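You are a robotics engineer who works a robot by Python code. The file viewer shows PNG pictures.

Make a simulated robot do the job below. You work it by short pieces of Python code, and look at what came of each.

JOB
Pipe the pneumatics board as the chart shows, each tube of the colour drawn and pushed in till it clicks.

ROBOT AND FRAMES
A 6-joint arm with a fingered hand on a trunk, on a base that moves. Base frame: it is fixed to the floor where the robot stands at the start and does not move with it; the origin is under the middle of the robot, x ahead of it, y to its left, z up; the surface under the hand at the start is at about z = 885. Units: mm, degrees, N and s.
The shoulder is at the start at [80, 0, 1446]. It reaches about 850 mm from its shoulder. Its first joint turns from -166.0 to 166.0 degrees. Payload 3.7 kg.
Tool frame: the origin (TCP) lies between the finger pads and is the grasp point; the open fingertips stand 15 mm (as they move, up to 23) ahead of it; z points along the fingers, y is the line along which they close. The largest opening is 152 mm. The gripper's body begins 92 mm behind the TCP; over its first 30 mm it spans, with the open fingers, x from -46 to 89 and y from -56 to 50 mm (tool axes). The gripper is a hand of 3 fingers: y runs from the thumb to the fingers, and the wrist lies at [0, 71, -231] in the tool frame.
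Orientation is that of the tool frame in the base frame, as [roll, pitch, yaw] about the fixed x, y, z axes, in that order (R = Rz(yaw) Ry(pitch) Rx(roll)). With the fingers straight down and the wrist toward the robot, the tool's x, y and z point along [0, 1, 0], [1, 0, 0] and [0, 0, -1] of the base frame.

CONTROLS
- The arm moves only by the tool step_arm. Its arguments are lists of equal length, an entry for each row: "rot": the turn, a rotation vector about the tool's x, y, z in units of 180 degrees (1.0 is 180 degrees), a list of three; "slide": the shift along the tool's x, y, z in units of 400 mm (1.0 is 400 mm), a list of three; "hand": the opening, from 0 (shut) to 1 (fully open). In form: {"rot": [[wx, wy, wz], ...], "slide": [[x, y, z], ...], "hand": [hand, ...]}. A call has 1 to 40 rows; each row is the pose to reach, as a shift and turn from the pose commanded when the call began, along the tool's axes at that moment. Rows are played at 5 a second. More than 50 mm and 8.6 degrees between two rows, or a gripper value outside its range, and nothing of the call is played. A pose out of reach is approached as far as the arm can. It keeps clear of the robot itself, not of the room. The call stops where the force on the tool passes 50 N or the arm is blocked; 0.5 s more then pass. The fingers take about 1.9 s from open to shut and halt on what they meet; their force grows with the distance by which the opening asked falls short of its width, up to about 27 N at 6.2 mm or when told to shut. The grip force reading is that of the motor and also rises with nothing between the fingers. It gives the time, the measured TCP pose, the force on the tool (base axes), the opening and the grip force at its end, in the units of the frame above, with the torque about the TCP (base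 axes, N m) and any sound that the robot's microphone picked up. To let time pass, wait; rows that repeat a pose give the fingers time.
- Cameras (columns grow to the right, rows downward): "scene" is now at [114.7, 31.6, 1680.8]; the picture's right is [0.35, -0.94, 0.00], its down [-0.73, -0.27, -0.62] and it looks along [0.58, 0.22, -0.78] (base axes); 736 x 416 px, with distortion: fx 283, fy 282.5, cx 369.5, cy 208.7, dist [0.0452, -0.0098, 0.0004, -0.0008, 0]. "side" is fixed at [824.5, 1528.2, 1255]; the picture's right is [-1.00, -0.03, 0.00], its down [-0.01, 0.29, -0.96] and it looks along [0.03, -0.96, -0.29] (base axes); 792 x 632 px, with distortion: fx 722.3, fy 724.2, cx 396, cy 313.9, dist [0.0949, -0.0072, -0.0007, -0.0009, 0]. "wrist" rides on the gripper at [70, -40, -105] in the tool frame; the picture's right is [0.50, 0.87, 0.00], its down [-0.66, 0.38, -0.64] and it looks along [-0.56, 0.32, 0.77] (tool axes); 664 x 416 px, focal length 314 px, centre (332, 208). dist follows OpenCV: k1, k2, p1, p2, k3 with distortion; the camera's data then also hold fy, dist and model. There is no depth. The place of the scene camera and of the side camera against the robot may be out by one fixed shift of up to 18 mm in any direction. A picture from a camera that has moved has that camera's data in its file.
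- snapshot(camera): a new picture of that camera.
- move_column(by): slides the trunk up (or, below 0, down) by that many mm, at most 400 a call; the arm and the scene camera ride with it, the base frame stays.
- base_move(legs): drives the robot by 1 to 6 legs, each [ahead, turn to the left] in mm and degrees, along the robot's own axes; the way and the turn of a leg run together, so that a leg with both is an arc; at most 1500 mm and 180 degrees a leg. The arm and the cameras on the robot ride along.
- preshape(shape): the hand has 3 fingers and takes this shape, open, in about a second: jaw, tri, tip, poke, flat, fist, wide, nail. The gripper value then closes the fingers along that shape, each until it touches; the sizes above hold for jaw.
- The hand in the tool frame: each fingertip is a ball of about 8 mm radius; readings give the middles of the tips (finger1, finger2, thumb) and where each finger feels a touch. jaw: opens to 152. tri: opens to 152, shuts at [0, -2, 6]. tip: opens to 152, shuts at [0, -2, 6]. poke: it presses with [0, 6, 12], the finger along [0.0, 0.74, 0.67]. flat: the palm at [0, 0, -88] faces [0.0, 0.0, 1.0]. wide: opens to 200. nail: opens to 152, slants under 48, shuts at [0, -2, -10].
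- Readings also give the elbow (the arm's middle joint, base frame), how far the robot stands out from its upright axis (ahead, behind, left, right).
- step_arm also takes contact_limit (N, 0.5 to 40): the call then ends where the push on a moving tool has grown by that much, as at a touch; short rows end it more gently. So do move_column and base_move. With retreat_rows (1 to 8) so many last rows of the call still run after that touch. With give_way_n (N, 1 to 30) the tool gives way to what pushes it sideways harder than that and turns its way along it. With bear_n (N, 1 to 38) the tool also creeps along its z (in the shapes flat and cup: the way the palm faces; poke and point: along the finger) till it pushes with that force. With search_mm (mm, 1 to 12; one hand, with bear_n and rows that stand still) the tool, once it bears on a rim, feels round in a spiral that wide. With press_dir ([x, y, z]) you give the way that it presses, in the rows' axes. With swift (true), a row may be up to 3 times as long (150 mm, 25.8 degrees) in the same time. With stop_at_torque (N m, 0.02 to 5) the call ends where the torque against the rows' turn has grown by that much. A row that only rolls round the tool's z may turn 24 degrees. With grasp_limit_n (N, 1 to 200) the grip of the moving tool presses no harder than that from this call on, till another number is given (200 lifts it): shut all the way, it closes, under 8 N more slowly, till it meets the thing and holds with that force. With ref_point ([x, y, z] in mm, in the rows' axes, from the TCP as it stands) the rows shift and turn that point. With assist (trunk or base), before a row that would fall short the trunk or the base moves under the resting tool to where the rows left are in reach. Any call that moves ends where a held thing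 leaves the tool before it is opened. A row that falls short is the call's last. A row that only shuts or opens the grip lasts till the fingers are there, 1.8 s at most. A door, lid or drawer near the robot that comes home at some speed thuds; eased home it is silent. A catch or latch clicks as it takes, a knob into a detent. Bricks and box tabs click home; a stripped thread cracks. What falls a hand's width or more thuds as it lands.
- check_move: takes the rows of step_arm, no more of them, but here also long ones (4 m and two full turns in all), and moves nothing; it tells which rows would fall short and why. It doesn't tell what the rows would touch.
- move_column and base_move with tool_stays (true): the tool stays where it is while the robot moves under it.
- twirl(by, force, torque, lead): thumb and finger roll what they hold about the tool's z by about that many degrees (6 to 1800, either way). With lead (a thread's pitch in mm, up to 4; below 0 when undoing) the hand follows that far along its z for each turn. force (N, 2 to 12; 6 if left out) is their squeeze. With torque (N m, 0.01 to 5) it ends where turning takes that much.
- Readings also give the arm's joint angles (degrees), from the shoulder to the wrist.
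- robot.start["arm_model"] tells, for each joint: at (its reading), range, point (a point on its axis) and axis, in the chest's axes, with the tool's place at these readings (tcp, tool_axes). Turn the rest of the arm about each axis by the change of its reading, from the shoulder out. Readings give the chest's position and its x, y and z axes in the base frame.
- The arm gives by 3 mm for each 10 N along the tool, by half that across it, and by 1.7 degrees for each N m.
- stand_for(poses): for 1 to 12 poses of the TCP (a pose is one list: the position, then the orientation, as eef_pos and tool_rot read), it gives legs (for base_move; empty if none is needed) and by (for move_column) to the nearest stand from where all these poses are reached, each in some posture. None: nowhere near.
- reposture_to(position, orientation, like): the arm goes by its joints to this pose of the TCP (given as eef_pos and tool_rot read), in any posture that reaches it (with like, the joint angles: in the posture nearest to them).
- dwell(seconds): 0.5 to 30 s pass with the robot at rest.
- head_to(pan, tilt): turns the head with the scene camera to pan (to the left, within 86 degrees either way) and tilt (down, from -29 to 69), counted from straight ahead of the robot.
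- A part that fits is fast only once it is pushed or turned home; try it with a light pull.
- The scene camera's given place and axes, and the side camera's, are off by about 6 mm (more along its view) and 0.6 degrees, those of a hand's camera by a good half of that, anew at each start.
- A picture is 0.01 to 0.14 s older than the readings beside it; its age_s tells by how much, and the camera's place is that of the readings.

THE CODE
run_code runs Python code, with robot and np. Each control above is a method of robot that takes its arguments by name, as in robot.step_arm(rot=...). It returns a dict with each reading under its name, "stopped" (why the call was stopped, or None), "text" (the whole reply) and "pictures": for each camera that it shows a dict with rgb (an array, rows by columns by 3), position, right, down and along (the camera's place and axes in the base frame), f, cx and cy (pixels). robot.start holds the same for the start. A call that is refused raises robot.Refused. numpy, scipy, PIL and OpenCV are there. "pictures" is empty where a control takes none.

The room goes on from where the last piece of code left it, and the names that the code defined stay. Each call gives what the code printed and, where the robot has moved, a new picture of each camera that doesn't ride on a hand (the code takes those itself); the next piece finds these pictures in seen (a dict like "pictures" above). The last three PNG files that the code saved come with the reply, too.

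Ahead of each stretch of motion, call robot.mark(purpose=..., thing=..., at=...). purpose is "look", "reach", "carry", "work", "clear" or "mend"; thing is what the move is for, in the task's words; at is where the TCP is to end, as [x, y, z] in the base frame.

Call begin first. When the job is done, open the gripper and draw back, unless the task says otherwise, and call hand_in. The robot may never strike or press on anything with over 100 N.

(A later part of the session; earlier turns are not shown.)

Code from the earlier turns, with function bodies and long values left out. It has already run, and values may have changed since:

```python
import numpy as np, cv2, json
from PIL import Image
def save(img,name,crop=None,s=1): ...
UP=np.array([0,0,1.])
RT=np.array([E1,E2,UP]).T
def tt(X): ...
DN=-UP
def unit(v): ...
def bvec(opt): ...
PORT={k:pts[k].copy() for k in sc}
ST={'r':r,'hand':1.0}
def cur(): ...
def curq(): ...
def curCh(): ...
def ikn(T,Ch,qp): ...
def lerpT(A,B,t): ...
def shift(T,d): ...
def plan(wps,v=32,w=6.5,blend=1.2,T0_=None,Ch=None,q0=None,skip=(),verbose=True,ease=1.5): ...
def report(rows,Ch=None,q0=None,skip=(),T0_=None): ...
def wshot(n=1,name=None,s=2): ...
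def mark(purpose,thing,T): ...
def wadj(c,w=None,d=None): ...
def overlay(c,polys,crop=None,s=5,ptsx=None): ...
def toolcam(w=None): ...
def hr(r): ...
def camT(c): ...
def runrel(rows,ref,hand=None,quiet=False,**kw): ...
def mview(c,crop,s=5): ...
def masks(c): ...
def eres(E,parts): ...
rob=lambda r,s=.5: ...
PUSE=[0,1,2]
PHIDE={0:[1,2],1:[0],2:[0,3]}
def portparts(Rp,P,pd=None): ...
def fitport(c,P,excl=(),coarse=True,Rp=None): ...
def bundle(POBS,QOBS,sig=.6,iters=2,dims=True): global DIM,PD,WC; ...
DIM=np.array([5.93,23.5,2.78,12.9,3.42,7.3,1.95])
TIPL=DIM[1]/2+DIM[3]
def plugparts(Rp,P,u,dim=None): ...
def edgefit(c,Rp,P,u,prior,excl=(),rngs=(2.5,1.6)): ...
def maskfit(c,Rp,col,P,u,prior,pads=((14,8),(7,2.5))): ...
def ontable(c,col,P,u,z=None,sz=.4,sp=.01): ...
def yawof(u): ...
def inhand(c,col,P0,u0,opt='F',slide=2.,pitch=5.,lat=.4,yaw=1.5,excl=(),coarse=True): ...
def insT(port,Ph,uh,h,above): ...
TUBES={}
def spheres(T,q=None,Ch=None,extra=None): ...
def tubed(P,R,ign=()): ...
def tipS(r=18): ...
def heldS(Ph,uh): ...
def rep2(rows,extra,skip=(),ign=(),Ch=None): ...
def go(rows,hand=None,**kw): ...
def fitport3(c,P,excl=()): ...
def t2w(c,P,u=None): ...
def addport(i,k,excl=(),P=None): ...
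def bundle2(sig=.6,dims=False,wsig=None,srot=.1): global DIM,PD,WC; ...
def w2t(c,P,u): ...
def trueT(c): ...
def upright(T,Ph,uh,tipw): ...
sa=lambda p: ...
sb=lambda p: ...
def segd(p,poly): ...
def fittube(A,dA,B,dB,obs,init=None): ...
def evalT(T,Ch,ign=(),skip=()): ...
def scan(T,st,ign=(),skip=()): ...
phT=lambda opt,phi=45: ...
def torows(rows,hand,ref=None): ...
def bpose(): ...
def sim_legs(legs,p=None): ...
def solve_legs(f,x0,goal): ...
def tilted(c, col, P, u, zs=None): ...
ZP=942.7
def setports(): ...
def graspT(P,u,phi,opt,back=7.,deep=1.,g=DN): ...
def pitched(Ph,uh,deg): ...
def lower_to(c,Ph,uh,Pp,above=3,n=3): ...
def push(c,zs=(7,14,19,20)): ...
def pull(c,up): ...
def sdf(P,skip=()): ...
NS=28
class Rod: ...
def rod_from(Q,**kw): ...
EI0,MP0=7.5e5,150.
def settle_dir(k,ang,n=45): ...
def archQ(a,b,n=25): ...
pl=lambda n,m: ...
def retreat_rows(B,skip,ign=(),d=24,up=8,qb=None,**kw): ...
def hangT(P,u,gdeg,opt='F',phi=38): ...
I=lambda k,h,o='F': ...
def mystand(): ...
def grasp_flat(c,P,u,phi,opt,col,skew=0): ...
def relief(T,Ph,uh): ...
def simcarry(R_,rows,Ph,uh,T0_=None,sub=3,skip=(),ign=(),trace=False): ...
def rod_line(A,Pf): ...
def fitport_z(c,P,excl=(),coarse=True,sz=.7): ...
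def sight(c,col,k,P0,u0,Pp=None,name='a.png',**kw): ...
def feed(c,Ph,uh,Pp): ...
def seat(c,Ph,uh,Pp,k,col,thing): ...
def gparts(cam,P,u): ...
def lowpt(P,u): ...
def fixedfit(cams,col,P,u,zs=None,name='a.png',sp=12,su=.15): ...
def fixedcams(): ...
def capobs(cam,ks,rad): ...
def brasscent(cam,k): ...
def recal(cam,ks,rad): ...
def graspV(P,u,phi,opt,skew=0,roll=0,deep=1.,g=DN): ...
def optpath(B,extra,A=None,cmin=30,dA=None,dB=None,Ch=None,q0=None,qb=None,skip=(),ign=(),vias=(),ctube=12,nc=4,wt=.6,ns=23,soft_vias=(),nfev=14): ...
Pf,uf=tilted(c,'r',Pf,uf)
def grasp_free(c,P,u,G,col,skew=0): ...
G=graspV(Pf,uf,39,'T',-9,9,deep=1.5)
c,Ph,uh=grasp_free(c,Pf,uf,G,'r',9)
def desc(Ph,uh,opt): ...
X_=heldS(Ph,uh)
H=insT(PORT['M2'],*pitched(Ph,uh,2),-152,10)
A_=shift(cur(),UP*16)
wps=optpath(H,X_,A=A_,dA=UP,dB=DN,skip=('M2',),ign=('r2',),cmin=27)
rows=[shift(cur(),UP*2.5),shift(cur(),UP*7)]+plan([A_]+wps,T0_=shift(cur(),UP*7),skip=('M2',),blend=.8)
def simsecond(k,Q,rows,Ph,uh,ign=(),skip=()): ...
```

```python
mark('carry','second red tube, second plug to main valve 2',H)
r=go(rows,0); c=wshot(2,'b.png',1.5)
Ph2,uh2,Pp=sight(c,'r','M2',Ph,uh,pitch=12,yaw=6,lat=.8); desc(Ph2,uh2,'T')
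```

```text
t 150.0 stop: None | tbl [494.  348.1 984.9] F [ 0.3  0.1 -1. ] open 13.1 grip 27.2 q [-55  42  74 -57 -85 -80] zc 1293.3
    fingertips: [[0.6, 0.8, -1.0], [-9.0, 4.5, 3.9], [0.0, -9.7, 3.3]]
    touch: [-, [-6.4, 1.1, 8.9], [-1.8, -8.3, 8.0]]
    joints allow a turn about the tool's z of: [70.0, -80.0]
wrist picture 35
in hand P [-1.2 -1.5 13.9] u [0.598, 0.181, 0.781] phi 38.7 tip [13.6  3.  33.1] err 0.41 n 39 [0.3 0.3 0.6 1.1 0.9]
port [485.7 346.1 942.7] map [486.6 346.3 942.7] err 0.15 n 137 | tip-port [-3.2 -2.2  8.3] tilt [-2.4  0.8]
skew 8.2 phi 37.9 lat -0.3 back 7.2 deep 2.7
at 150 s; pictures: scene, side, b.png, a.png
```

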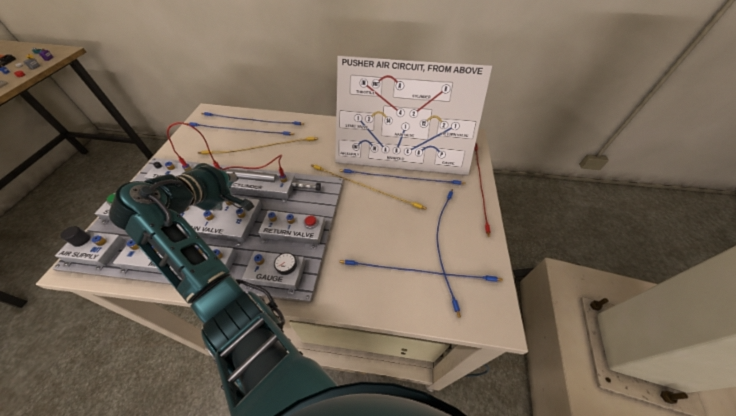

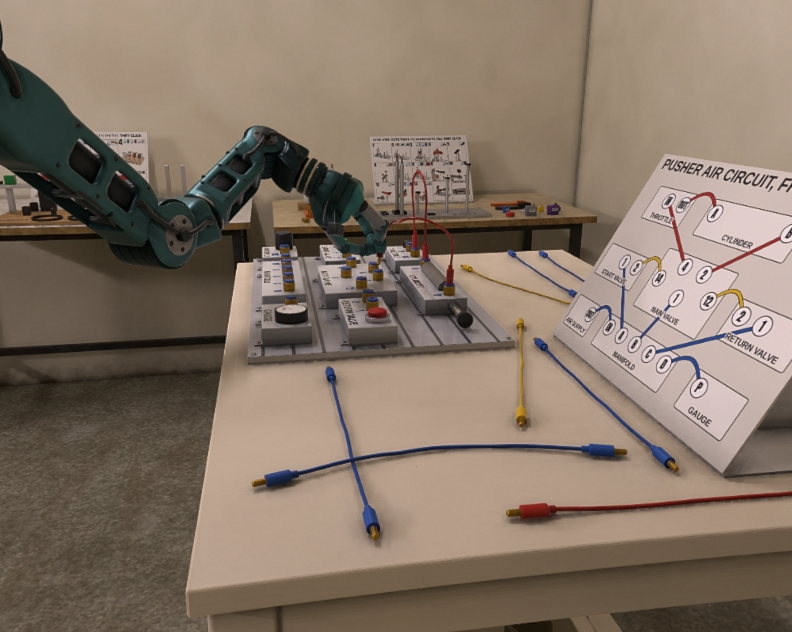

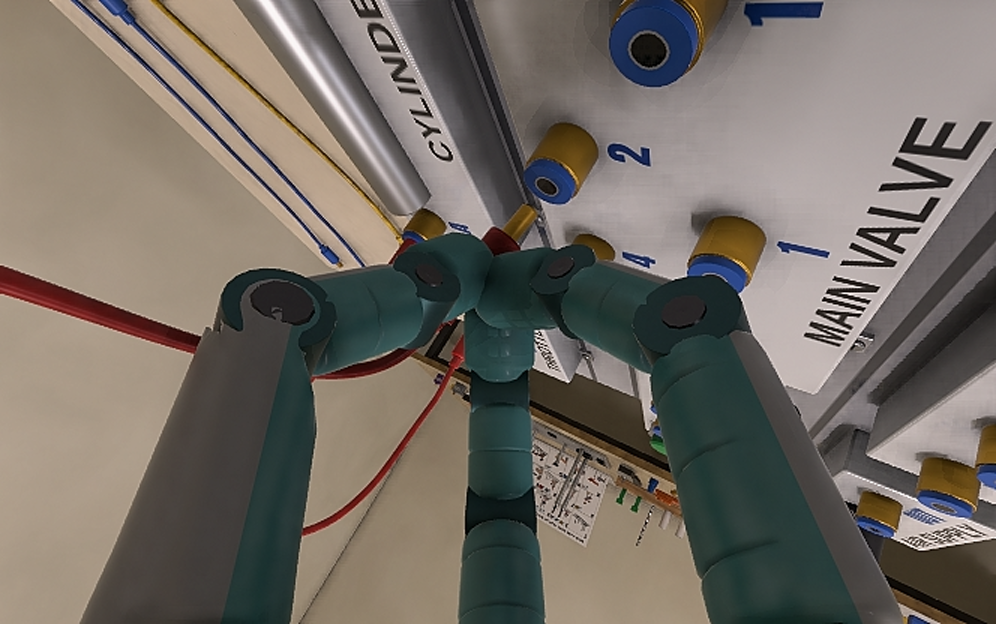

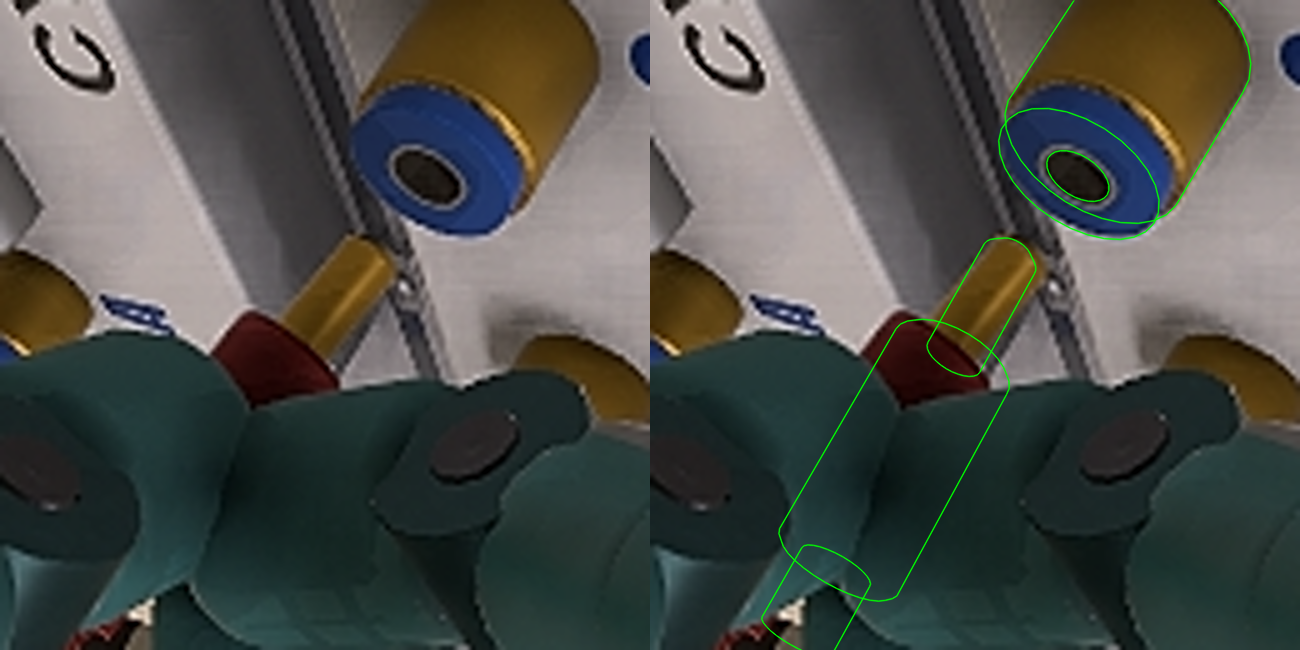

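```python
import inspect
c=wshot(4)
print(ST['r']['text'])
res=[]
for phi in (44,48,52):
  for sl in (0,):
    P0,u0=phT('T',phi)
    try:
        Ph_,uh_=inhand(c,'r',P0,u0,pitch=10,yaw=10,lat=1.5,slide=3); desc(Ph_,uh_,'T'); res.append((Ph_,uh_))
    except Exception as e: print(e)
cr=(255,100,405,250)
Image.fromarray(np.concatenate([overlay(c,[],cr,5),overlay(c,plugparts(toolcam(),*res[1]),cr,5)],1)).save('a.png')
save(c['rgb'],'b.png',None,2)
```

```text
wrist picture 36
clock: 150.0
eef_pos: [898.9, 301.8, 984.9]
tool_rot: [-163.8, 37.5, 65.1]
ft_force: [0.3, 0.2, -1.0]
moment: [-0.02, -0.03, -0.02]
opening: 13.1
gripper_force: 27.2
shape: jaw
fingertips: [[0.6, 0.8, -1.0], [-9.0, 4.5, 3.9], [0.0, -9.7, 3.3]]
touch: [-, [-6.4, 1.1, 8.9], [-1.8, -8.3, 8.0]]
joint angles: [-54.9, 41.8, 0.0, 74.3, -57.4, -84.8, -79.6]
elbow: [1172.1, 586.2, 1062.6]
joints allow a turn about the tool's z of: [70.0, -80.0]
trunk travel left (down, up): [-654.0, 186.0]
robot x, y, heading: [1346.2, 834.6, -168.5]
stands out: [575.0, 268.0, 477.0, 304.0]
chest position: [1348.4, 836.3, 1293.3]
chest axes: [[-0.9792, -0.203, -0.0002], [0.203, -0.9792, -0.0002], [-0.0001, -0.0002, 1.0]]
head pan, tilt: [8.0, 52.1]
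in hand P [-2.  -3.9 14.1] u [0.67, 0.273, 0.691] phi 46.3 tip [14.5  2.9 31.1] err 0.21 n 52 [0.3 0.2 0.6 1.2 0.5]
skew 5.6 phi 46.1 lat 1.7 back 6.4 deep -0.1
in hand P [-2.1 -3.8 14.2] u [0.674, 0.272, 0.687] phi 46.6 tip [14.5  2.9 31.1] err 0.22 n 53 [0.3 0.2 0.6 1.2 0.5]
skew 5.8 phi 46.3 lat 1.6 back 6.4 deep -0.2
in hand P [-2.1 -3.8 14.3] u [0.677, 0.271, 0.684] phi 46.9 tip [14.6  2.9 31.1] err 0.29 n 53 [0.3 0.2 0.6 1.2 0.5]
skew 6.0 phi 46.6 lat 1.5 back 6.4 deep -0.3
at 150 s; pictures: a.png, b.png
```

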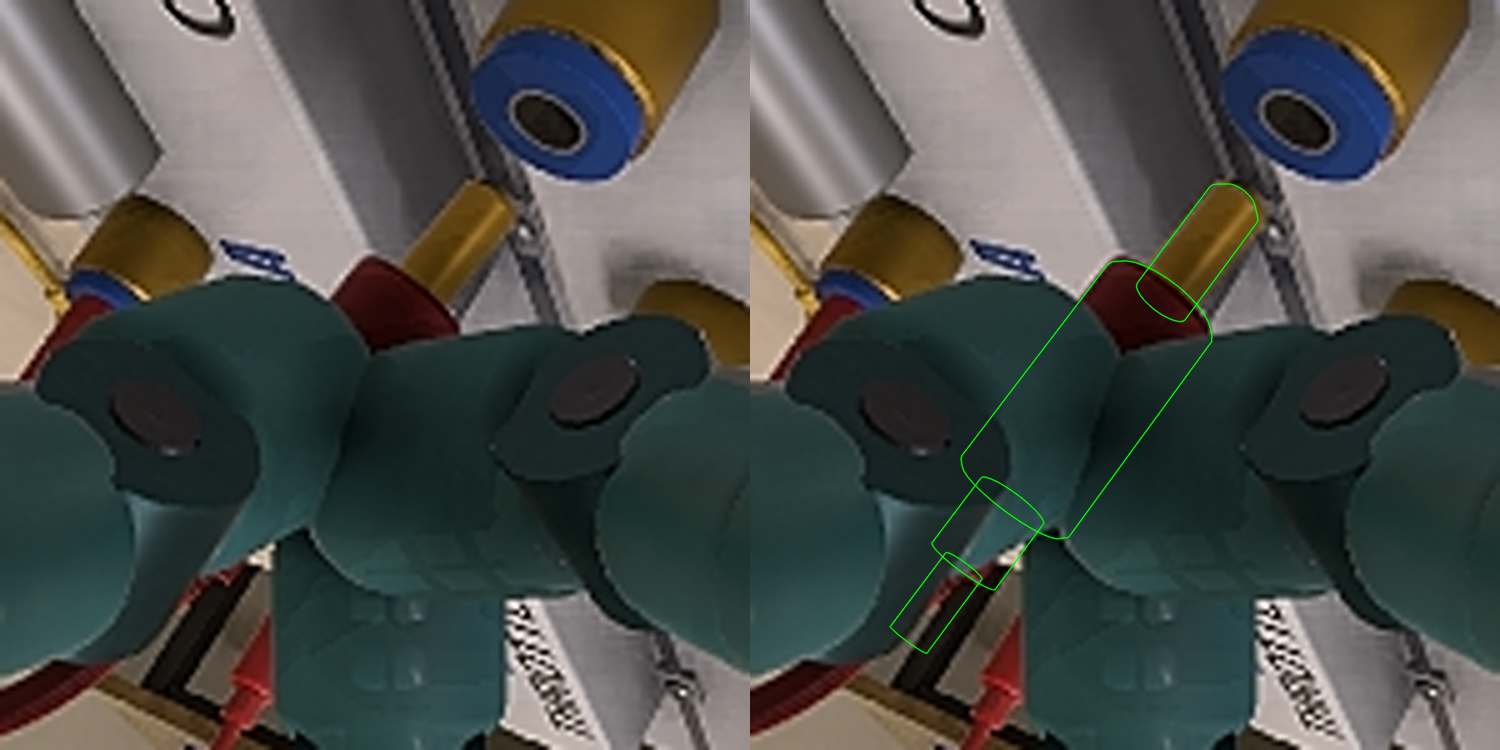

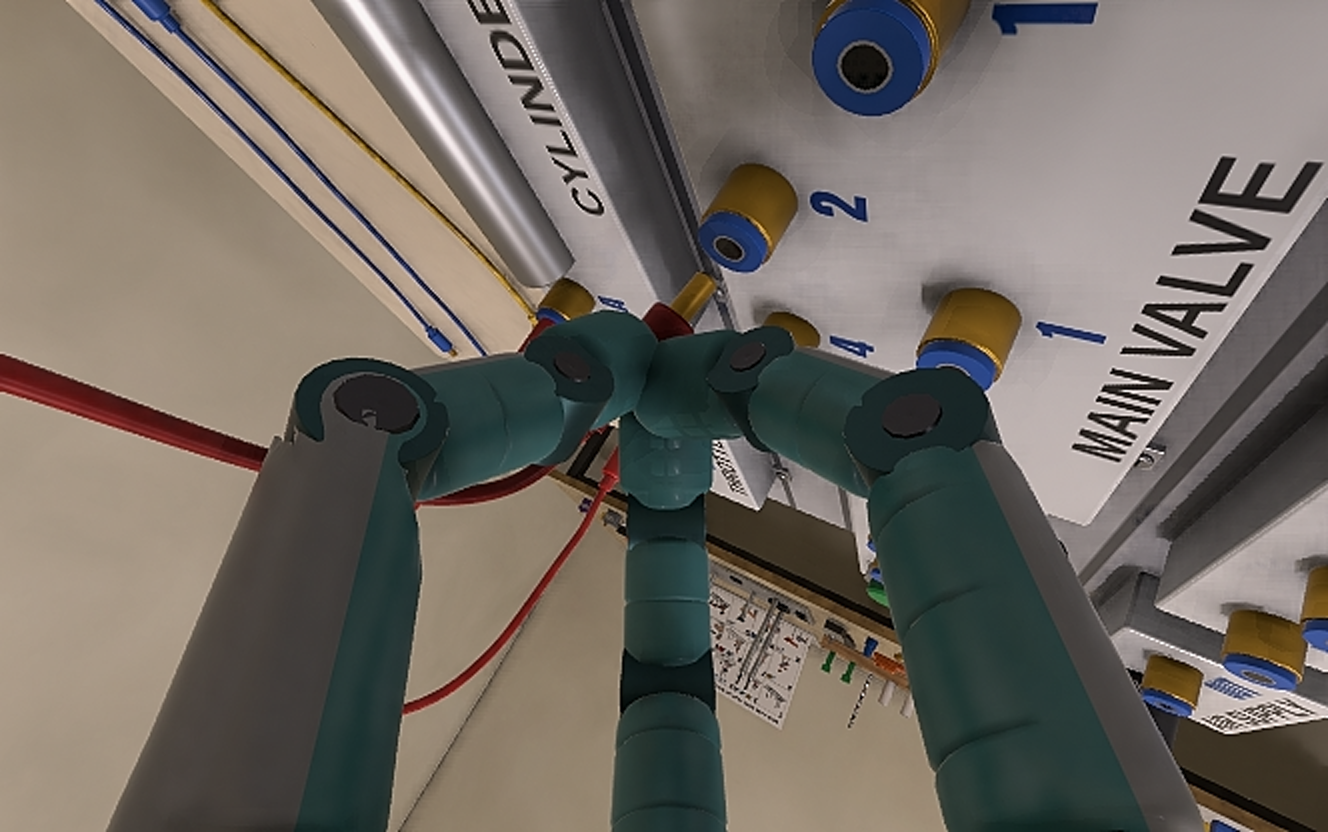

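```python
print(PUSE,PHIDE,DIM,TIPL)
Ph_,uh_=res[0]
for i in range(3):
    Ph_,uh_=inhand(c,'r',Ph_,uh_,pitch=15,yaw=15,lat=3,slide=3,coarse=False); desc(Ph_,uh_,'T')
cr=(295,115,375,195)
Image.fromarray(np.concatenate([overlay(c,[],cr,9),overlay(c,plugparts(toolcam(),Ph_,uh_),cr,9)],1)).save('a.png')
```

```text
[0, 1, 2] {0: [1, 2], 1: [0], 2: [0, 3]} [ 5.9 23.4  2.8 12.9  3.4  7.2  1.9] 24.65
in hand P [-2.  -3.9 14. ] u [0.672, 0.272, 0.688] phi 46.5 tip [14.6  2.8 30.9] err 0.23 n 53 [0.3 0.2 0.6 1.3 0.6]
skew 5.8 phi 46.2 lat 1.7 back 6.3 deep 0.0
in hand P [-1.9 -4.  13.8] u [0.674, 0.272, 0.687] phi 46.6 tip [14.7  2.7 30.7] err 0.26 n 53 [0.3 0.2 0.6 1.3 0.6]
skew 5.8 phi 46.4 lat 1.8 back 6.2 deep 0.1
in hand P [-1.8 -4.  13.6] u [0.673, 0.273, 0.687] phi 46.6 tip [14.8  2.7 30.6] err 0.26 n 53 [0.3 0.2 0.6 1.3 0.6]
skew 5.8 phi 46.3 lat 1.9 back 6.1 deep 0.3
at 150 s; pictures: a.png
```

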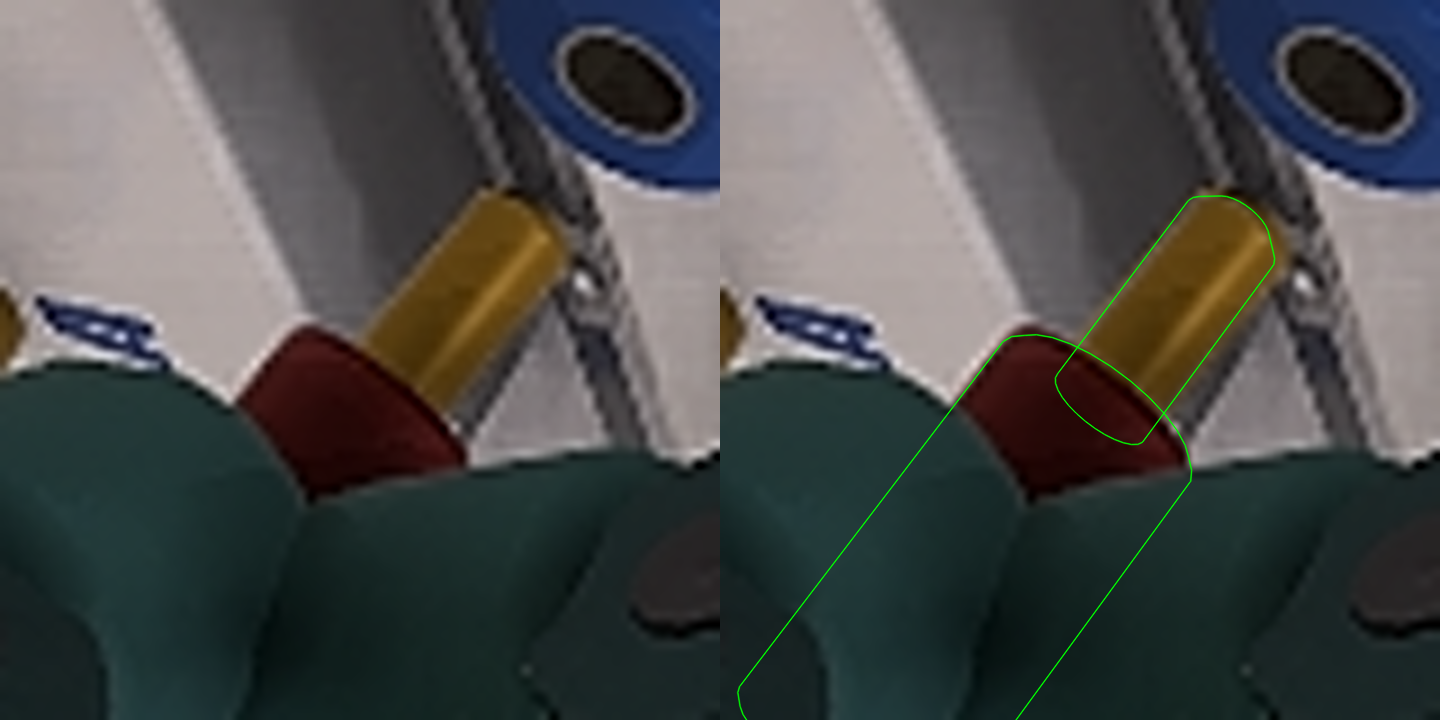

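```python
PUSE[:]=[0,1]
for phi,sk in ((44,0),(48,5),(52,8)):
    Ph_,uh_=res[0]; Ph_,uh_=pitched(Ph_,uh_,phi-46)
    for i in range(3):
        Ph_,uh_=inhand(c,'r',Ph_,uh_,pitch=10,yaw=10,lat=1.5,slide=3,coarse=False)
    desc(Ph_,uh_,'T')
    if phi==48: keep=(Ph_,uh_)
Ph_,uh_=keep
Image.fromarray(np.concatenate([overlay(c,[],cr,9),overlay(c,plugparts(toolcam(),Ph_,uh_),cr,9)],1)).save('a.png')
print(Ph2,uh2)
```

```text
in hand P [-2.  -4.  14.2] u [0.67, 0.283, 0.686] phi 46.7 tip [14.5  2.9 31.1] err 0.15 n 47 [0.3 0.3 0.6 1.2 0.7]
in hand P [-2.  -4.  14.2] u [0.67, 0.285, 0.686] phi 46.7 tip [14.5  3.  31.1] err 0.20 n 50 [0.3 0.2 0.6 1.1 0.7]
in hand P [-2.  -4.  14.2] u [0.67, 0.284, 0.686] phi 46.7 tip [14.5  3.  31.2] err 0.17 n 50 [0.3 0.2 0.6 1.1 0.7]
skew 5.1 phi 46.5 lat 1.9 back 6.4 deep -0.3
in hand P [-1.8 -4.4 13.9] u [0.691, 0.308, 0.654] phi 49.2 tip [15.2  3.1 30. ] err 0.27 n 48 [0.3 0.2 0.6 1.3 0.8]
in hand P [-1.8 -4.5 13.9] u [0.689, 0.309, 0.656] phi 49.0 tip [15.1  3.2 30.1] err 0.31 n 50 [0.3 0.2 0.6 1.3 0.8]
in hand P [-1.8 -4.5 13.9] u [0.689, 0.31, 0.655] phi 49.0 tip [15.1  3.2 30.1] err 0.31 n 50 [0.3 0.2 0.6 1.3 0.8]
skew 4.4 phi 48.9 lat 2.4 back 6.1 deep -0.4
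in hand P [-1.7 -4.5 13.7] u [0.697, 0.311, 0.646] phi 49.7 tip [15.4  3.1 29.6] err 0.20 n 49 [0.3 0.2 0.6 1.2 0.9]
in hand P [-1.8 -4.5 13.8] u [0.691, 0.31, 0.653] phi 49.2 tip [15.2  3.1 29.9] err 0.26 n 47 [0.3 0.2 0.6 1.3 0.8]
in hand P [-1.8 -4.5 13.8] u [0.689, 0.31, 0.655] phi 49.1 tip [15.2  3.1 29.9] err 0.26 n 48 [0.3 0.2 0.6 1.3 0.8]
skew 4.4 phi 48.9 lat 2.5 back 6.1 deep -0.3
[-1.2 -1.5 13.9] [0.6 0.2 0.8]
at 150 s; pictures: a.png
```

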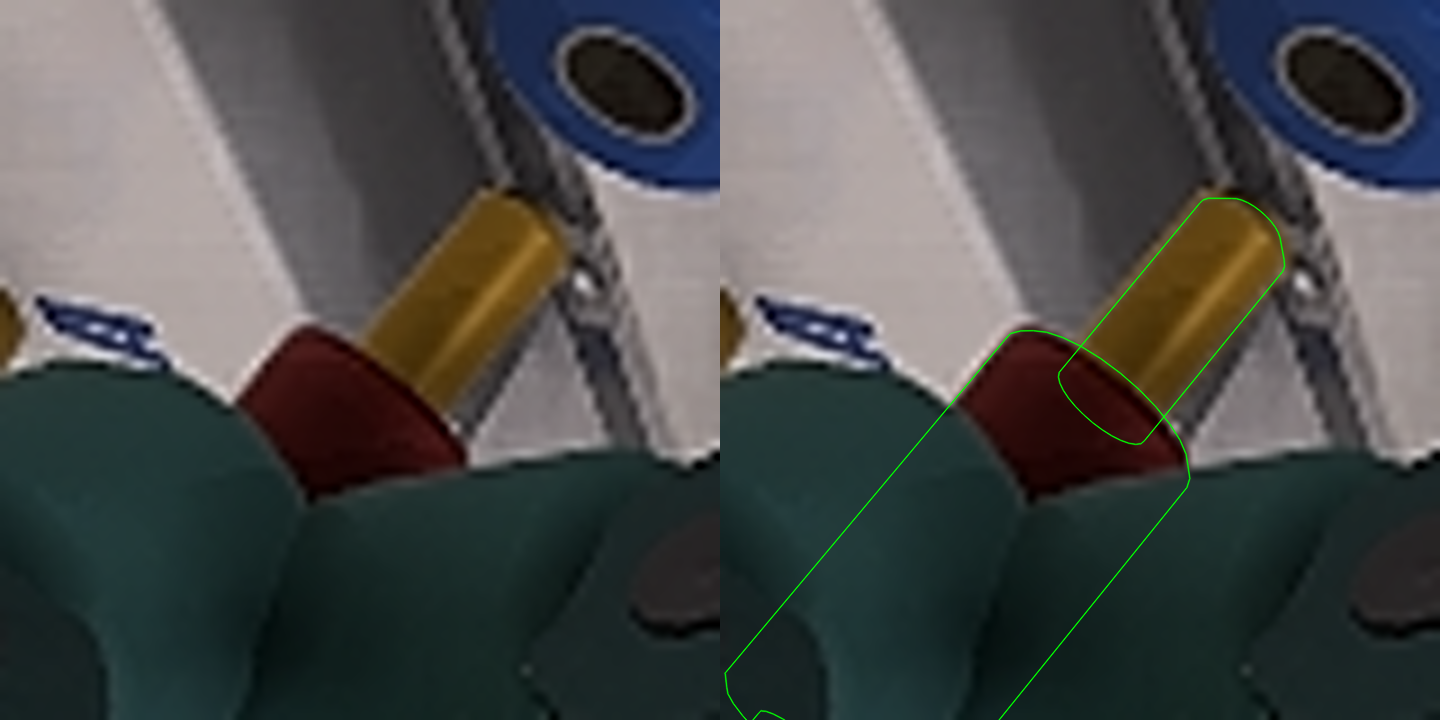

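```python
im=c['rgb'].astype(float); x0,y0,x1,y1=cr
d=(im[...,0]-im[...,2]); v=np.clip(d[y0:y1,x0:x1]*2.2+40,0,255).astype(np.uint8)
c_=dict(c); c_['rgb']=np.clip(np.stack([d*2.2+40]*3,-1),0,255).astype(np.uint8)
Image.fromarray(np.concatenate([overlay(c_,plugparts(toolcam(),*res[0]),cr,9),overlay(c_,plugparts(toolcam(),Ph_,uh_),cr,9)],1)).save('a.png')
```

```text
at 150 s; pictures: a.png
```

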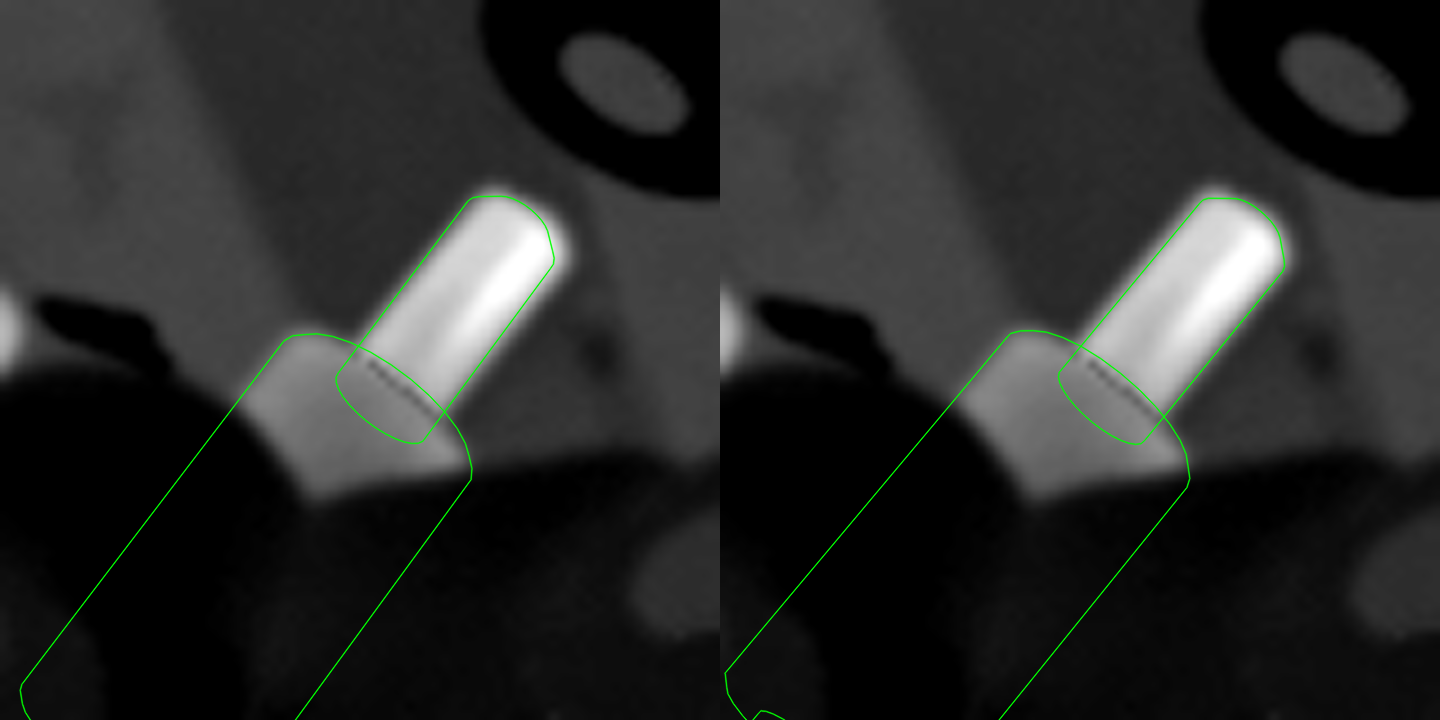

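```python
def chroma(c,w=.25):
    m=dict(masks(c)); im=m['im']; Y=im.mean(2,keepdims=True); m['im']=(im-Y)*2.0+Y*w; c2=dict(c); c2['m2']=m; return c2
cc=chroma(c)
for phi in (44,49,54):
    Ph_,uh_=pitched(*keep,phi-49)
    for i in range(3):
        Ph_,uh_=inhand(cc,'r',Ph_,uh_,pitch=10,yaw=10,lat=1.5,slide=3,coarse=False)
    desc(Ph_,uh_,'T')
    if phi==49: k2=(Ph_,uh_)
Ph,uh,Pp=sight(cc,'r','M2',*k2,Pp=Pp,coarse=False)
Image.fromarray(np.concatenate([overlay(c_,plugparts(toolcam(),Ph,uh),cr,9),overlay(c,plugparts(toolcam(),Ph,uh),cr,9)],1)).save('b.png')
```

```text
in hand P [-2.  -4.3 14.1] u [0.699, 0.298, 0.651] phi 49.4 tip [15.2  3.  30.2] err 0.14 n 50 [0.3 0.3 0.6 1.2 0.7]
in hand P [-2.  -4.4 14.1] u [0.699, 0.298, 0.65] phi 49.5 tip [15.2  3.  30.1] err 0.14 n 50 [0.3 0.2 0.6 1.2 0.7]
in hand P [-2.  -4.4 14.1] u [0.699, 0.298, 0.65] phi 49.5 tip [15.2  3.  30.1] err 0.14 n 50 [0.3 0.2 0.6 1.2 0.7]
skew 5.3 phi 49.3 lat 2.1 back 6.2 deep -0.6
in hand P [-1.9 -4.4 13.9] u [0.698, 0.298, 0.651] phi 49.4 tip [15.3  2.9 29.9] err 0.16 n 51 [0.3 0.2 0.6 1.2 0.7]
in hand P [-1.9 -4.4 13.9] u [0.699, 0.297, 0.65] phi 49.4 tip [15.3  2.9 29.9] err 0.15 n 51 [0.3 0.2 0.6 1.2 0.7]
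in hand P [-1.9 -4.4 13.9] u [0.7, 0.296, 0.65] phi 49.4 tip [15.3  2.9 29.9] err 0.16 n 51 [0.3 0.2 0.6 1.2 0.7]
skew 5.4 phi 49.2 lat 2.2 back 6.1 deep -0.4
in hand P [-1.8 -4.5 13.7] u [0.696, 0.298, 0.653] phi 49.2 tip [15.3  2.9 29.8] err 0.19 n 51 [0.3 0.2 0.6 1.2 0.7]
in hand P [-1.8 -4.5 13.7] u [0.695, 0.299, 0.654] phi 49.2 tip [15.3  2.9 29.9] err 0.15 n 51 [0.3 0.2 0.6 1.2 0.7]
in hand P [-1.9 -4.4 13.8] u [0.696, 0.298, 0.653] phi 49.2 tip [15.3  2.9 29.9] err 0.15 n 51 [0.3 0.2 0.6 1.2 0.7]
skew 5.2 phi 49.0 lat 2.3 back 6.1 deep -0.3
in hand P [-1.9 -4.4 13.9] u [0.698, 0.296, 0.652] phi 49.3 tip [15.3  2.9 30. ] err 0.15 n 51 [0.3 0.2 0.5 1.1 0.6]
port [484.9 344.9 941.4] map [486.6 346.3 942.7] err 0.14 n 118 | tip-port [ 0.2  1.3 11. ] tilt [9.  1.9]
at 150 s; pictures: a.png, b.png
```

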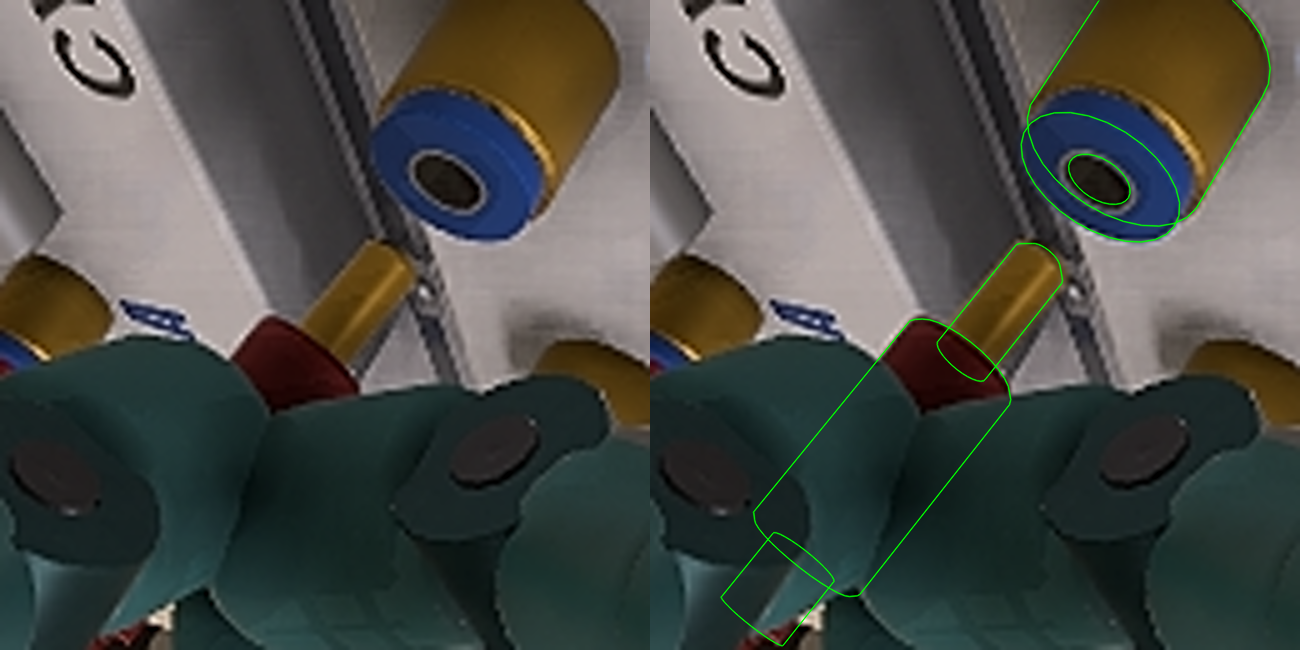

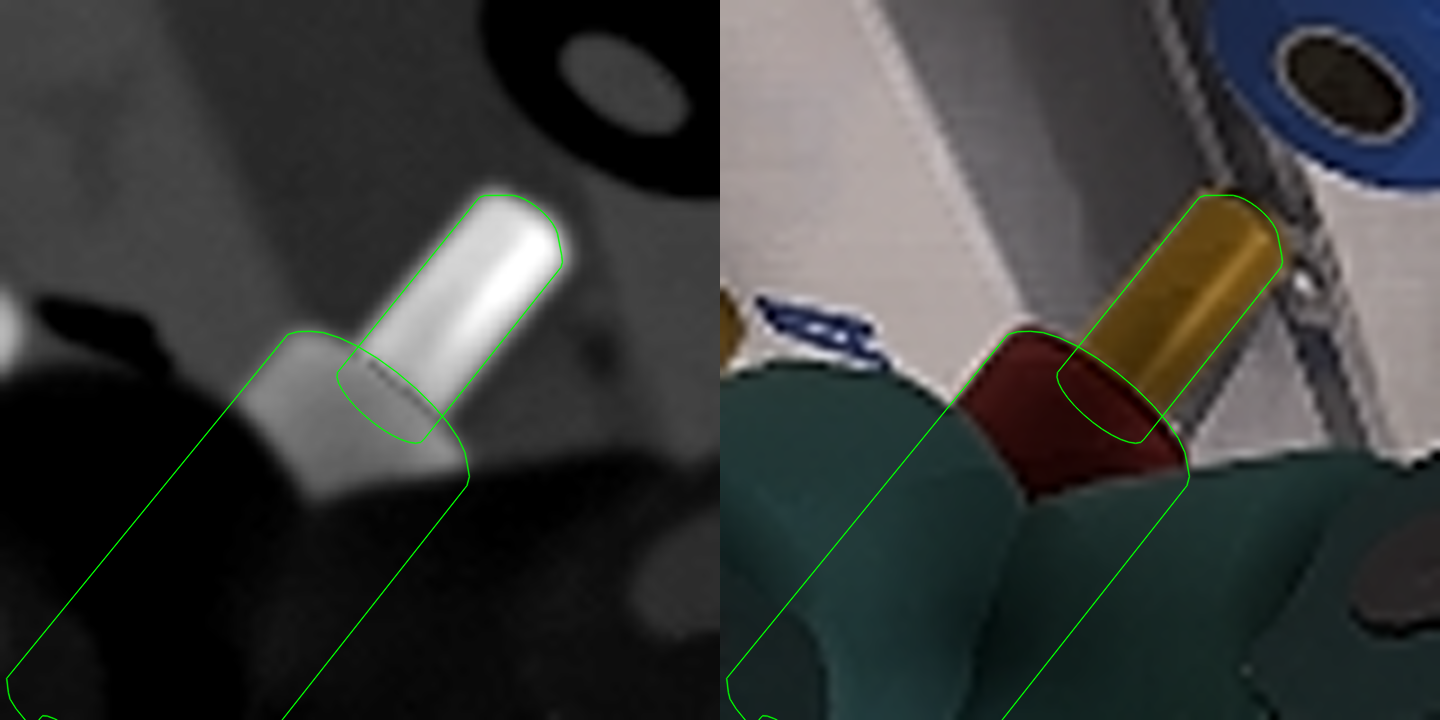

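```python
def sight(c,col,k,P0,u0,Pp=None,name='a.png',**kw):
    kw=dict(dict(pitch=8,yaw=5,lat=1.,slide=2.5),**kw)
    cc=chroma(c); Ph,uh=inhand(cc,col,P0,u0,**kw); Ph,uh=inhand(cc,col,Ph,uh,**dict(kw,coarse=False)); ex=plugparts(toolcam(),Ph,uh)
    Pp,e,n=fitport_z(c,PORT[k] if Pp is None else np.r_[Pp[:2],ZP],ex[:3],coarse=Pp is None)
    tip,uw=t2w(c,Ph+uh*TIPL,uh); print('port',tt(Pp),'map',tt(PORT[k]),'err %.2f n %d'%(e,n),'| tip-port',(tip-Pp)@RT,'tilt',np.degrees(uw@RT)[:2])
    if name:
        pl_=portparts(wadj(c),Pp); m=np.concatenate(ex[:3]+pl_[:2]).mean(0).astype(int); cr=(m[0]-65,m[1]-65,m[0]+65,m[1]+65)
        Image.fromarray(np.concatenate([overlay(c,[],cr,5),overlay(c,ex[:3]+pl_[1:4],cr,5)],1)).save(name)
    return Ph,uh,Pp
Ph,uh,Pp=sight(c,'r','M2',Ph,uh,coarse=False)
Tc=trueT(c); B=upright(Tc,Ph,uh,Pp+UP*4)
for T in (Tc,B,shift(B,DN*18)): print(evalT(T,curCh(),ign=('r2',)),evalT(T,curCh(),ign=('r2',),skip=('M2',)),ikn(T,curCh(),curq()).round())
```

```text
in hand P [-1.9 -4.4 13.9] u [0.7, 0.296, 0.65] phi 49.5 tip [15.4  2.9 29.9] err 0.14 n 51 [0.3 0.2 0.6 1.2 0.7]
in hand P [-1.9 -4.4 13.9] u [0.698, 0.297, 0.651] phi 49.4 tip [15.3  2.9 29.9] err 0.16 n 51 [0.3 0.2 0.6 1.2 0.7]
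port [485.7 346.1 942.7] map [486.6 346.3 942.7] err 0.14 n 137 | tip-port [-0.6 -0.   9.7] tilt [9. 2.]
(30, 44, 110) (30, 44, 110) [-55.  42.  74. -57. -85. -80.]
(36, 33, 119) (36, 33, 119) [-57.  36.  77. -65. -79. -71.]
(37, 15, 118) (37, 15, 118) [-57.  35.  74. -66. -78. -68.]
at 150 s; pictures: a.png
```

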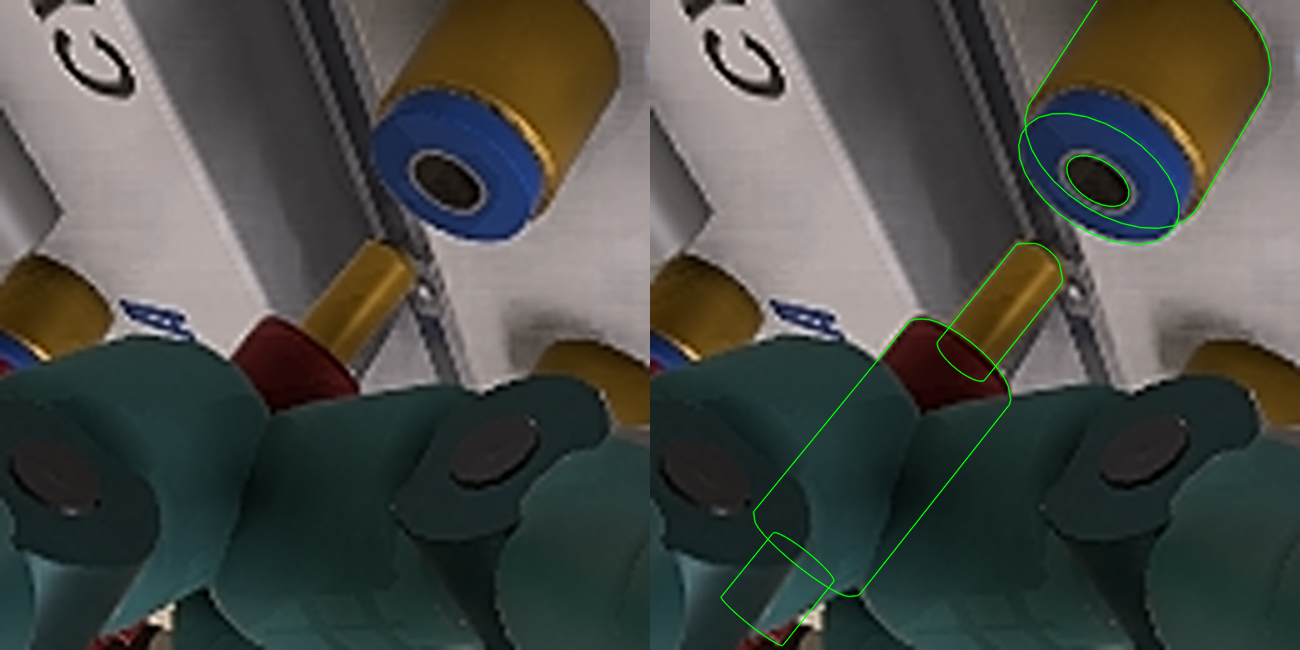

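```python
mark('carry','red tube to main valve port 2',B)
lower_to(c,Ph,uh,Pp,above=4,n=4)
c=wshot(3); Ph,uh,Pp=sight(c,'r','M2',Ph,uh,Pp=Pp,coarse=False); desc(Ph,uh,'T')
```

```text
t 151.0 stop: None | tbl [500.6 349.7 979. ] F [ 0.   0.5 -1.7] open 13.1 grip 26.6 q [-57  36  78 -65 -80 -71] zc 1293.3
    fingertips: [[0.6, 0.8, -1.0], [-9.0, 4.5, 3.9], [0.0, -9.7, 3.3]]
    touch: [-, [-6.4, 0.8, 9.3], [-2.5, -8.2, 7.9]]
    joints allow a turn about the tool's z of: [260.0, -80.0]
wrist picture 37
in hand P [-1.9 -4.4 13.9] u [0.698, 0.303, 0.648] phi 49.6 tip [15.3  3.  29.9] err 0.14 n 50 [0.3 0.2 0.6 1.2 0.7]
in hand P [-1.9 -4.5 13.9] u [0.699, 0.304, 0.647] phi 49.7 tip [15.3  3.  29.9] err 0.14 n 50 [0.3 0.2 0.6 1.2 0.7]
port [487.  346.6 942.5] map [486.6 346.3 942.7] err 0.14 n 129 | tip-port [1.1 0.8 4.3] tilt [ 0.7 -0.4]
skew 5.0 phi 49.5 lat 2.3 back 6.1 deep -0.5
at 151 s; pictures: scene, side, a.png
```

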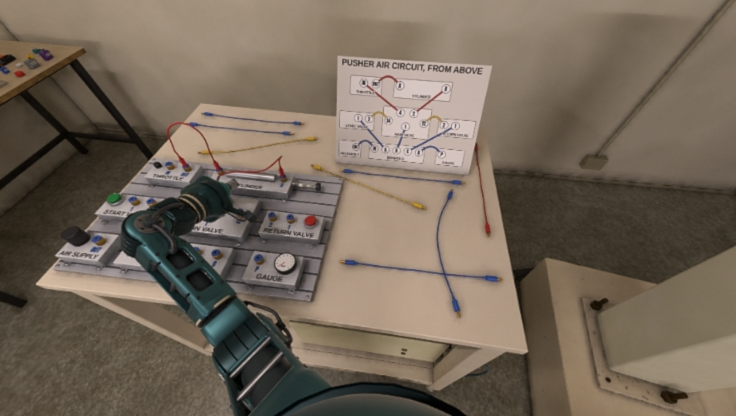

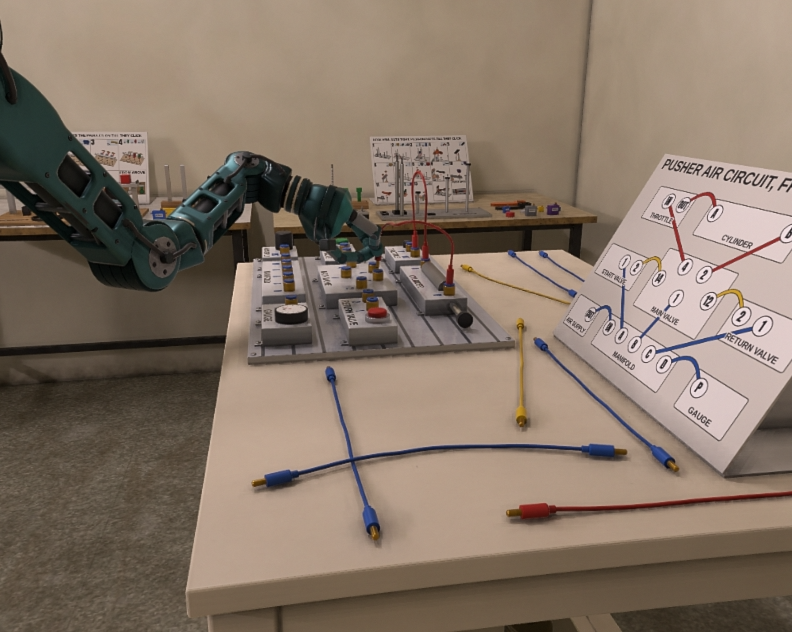

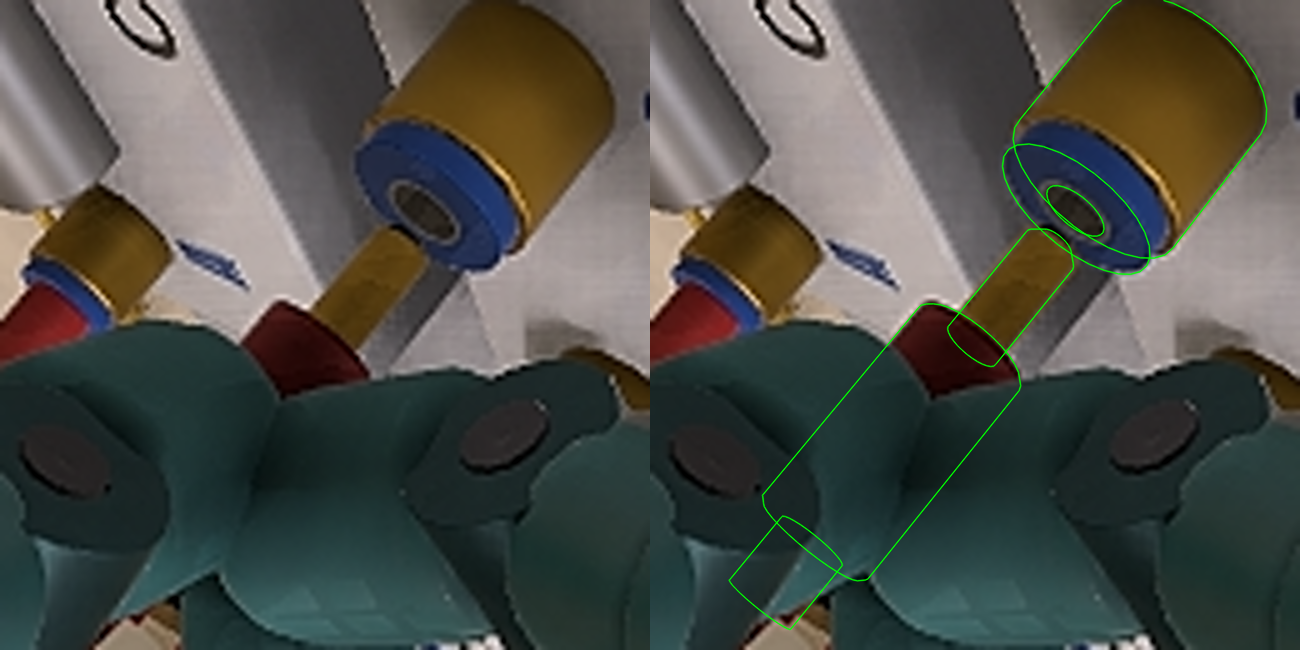

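```python
c,ok=seat(c,Ph,uh,Pp,'M2','r','red tube into main valve port 2'); print(ok)
```

```text
t 153.2 stop: stopped in row 8: the force on the tool changed by as much as was asked; the commanded pose now lies on the row's line, as far along as the tool got | tbl [499.7 348.  967.7] F [ 0.1  0.9 -1.2] open 13.1 grip 27.2 q [-58  35  76 -67 -79 -69] zc 1293.3
    fingertips: [[0.6, 0.8, -1.0], [-9.0, 4.5, 3.9], [0.0, -9.7, 3.3]]
    touch: [-, [-6.4, 1.5, 9.1], [-1.9, -9.1, 8.1]]
    joints allow a turn about the tool's z of: [260.0, -80.0]
    stopped in row 8: the force on the tool changed by as much as was asked; the commanded pose now lies on the row's line, as far along as the tool got
wrist picture 38
stem depth about 6.7
t 154.4 stop: None | tbl [501.1 350.2 954.9] F [-0.   1.4  8.6] open 13.3 grip 26.9 q [-58  34  74 -67 -78 -66] zc 1293.2
    fingertips: [[0.6, 0.8, -1.0], [-9.0, 4.5, 3.9], [0.0, -9.7, 3.3]]
    touch: [-, [-7.0, 1.3, 9.0], [-3.0, -8.0, 8.5]]
    joints allow a turn about the tool's z of: [260.0, -80.0]
wrist picture 39
moved [  1.2  -0.2 -11.8]
False
at 154 s; pictures: scene, side, b.png
```

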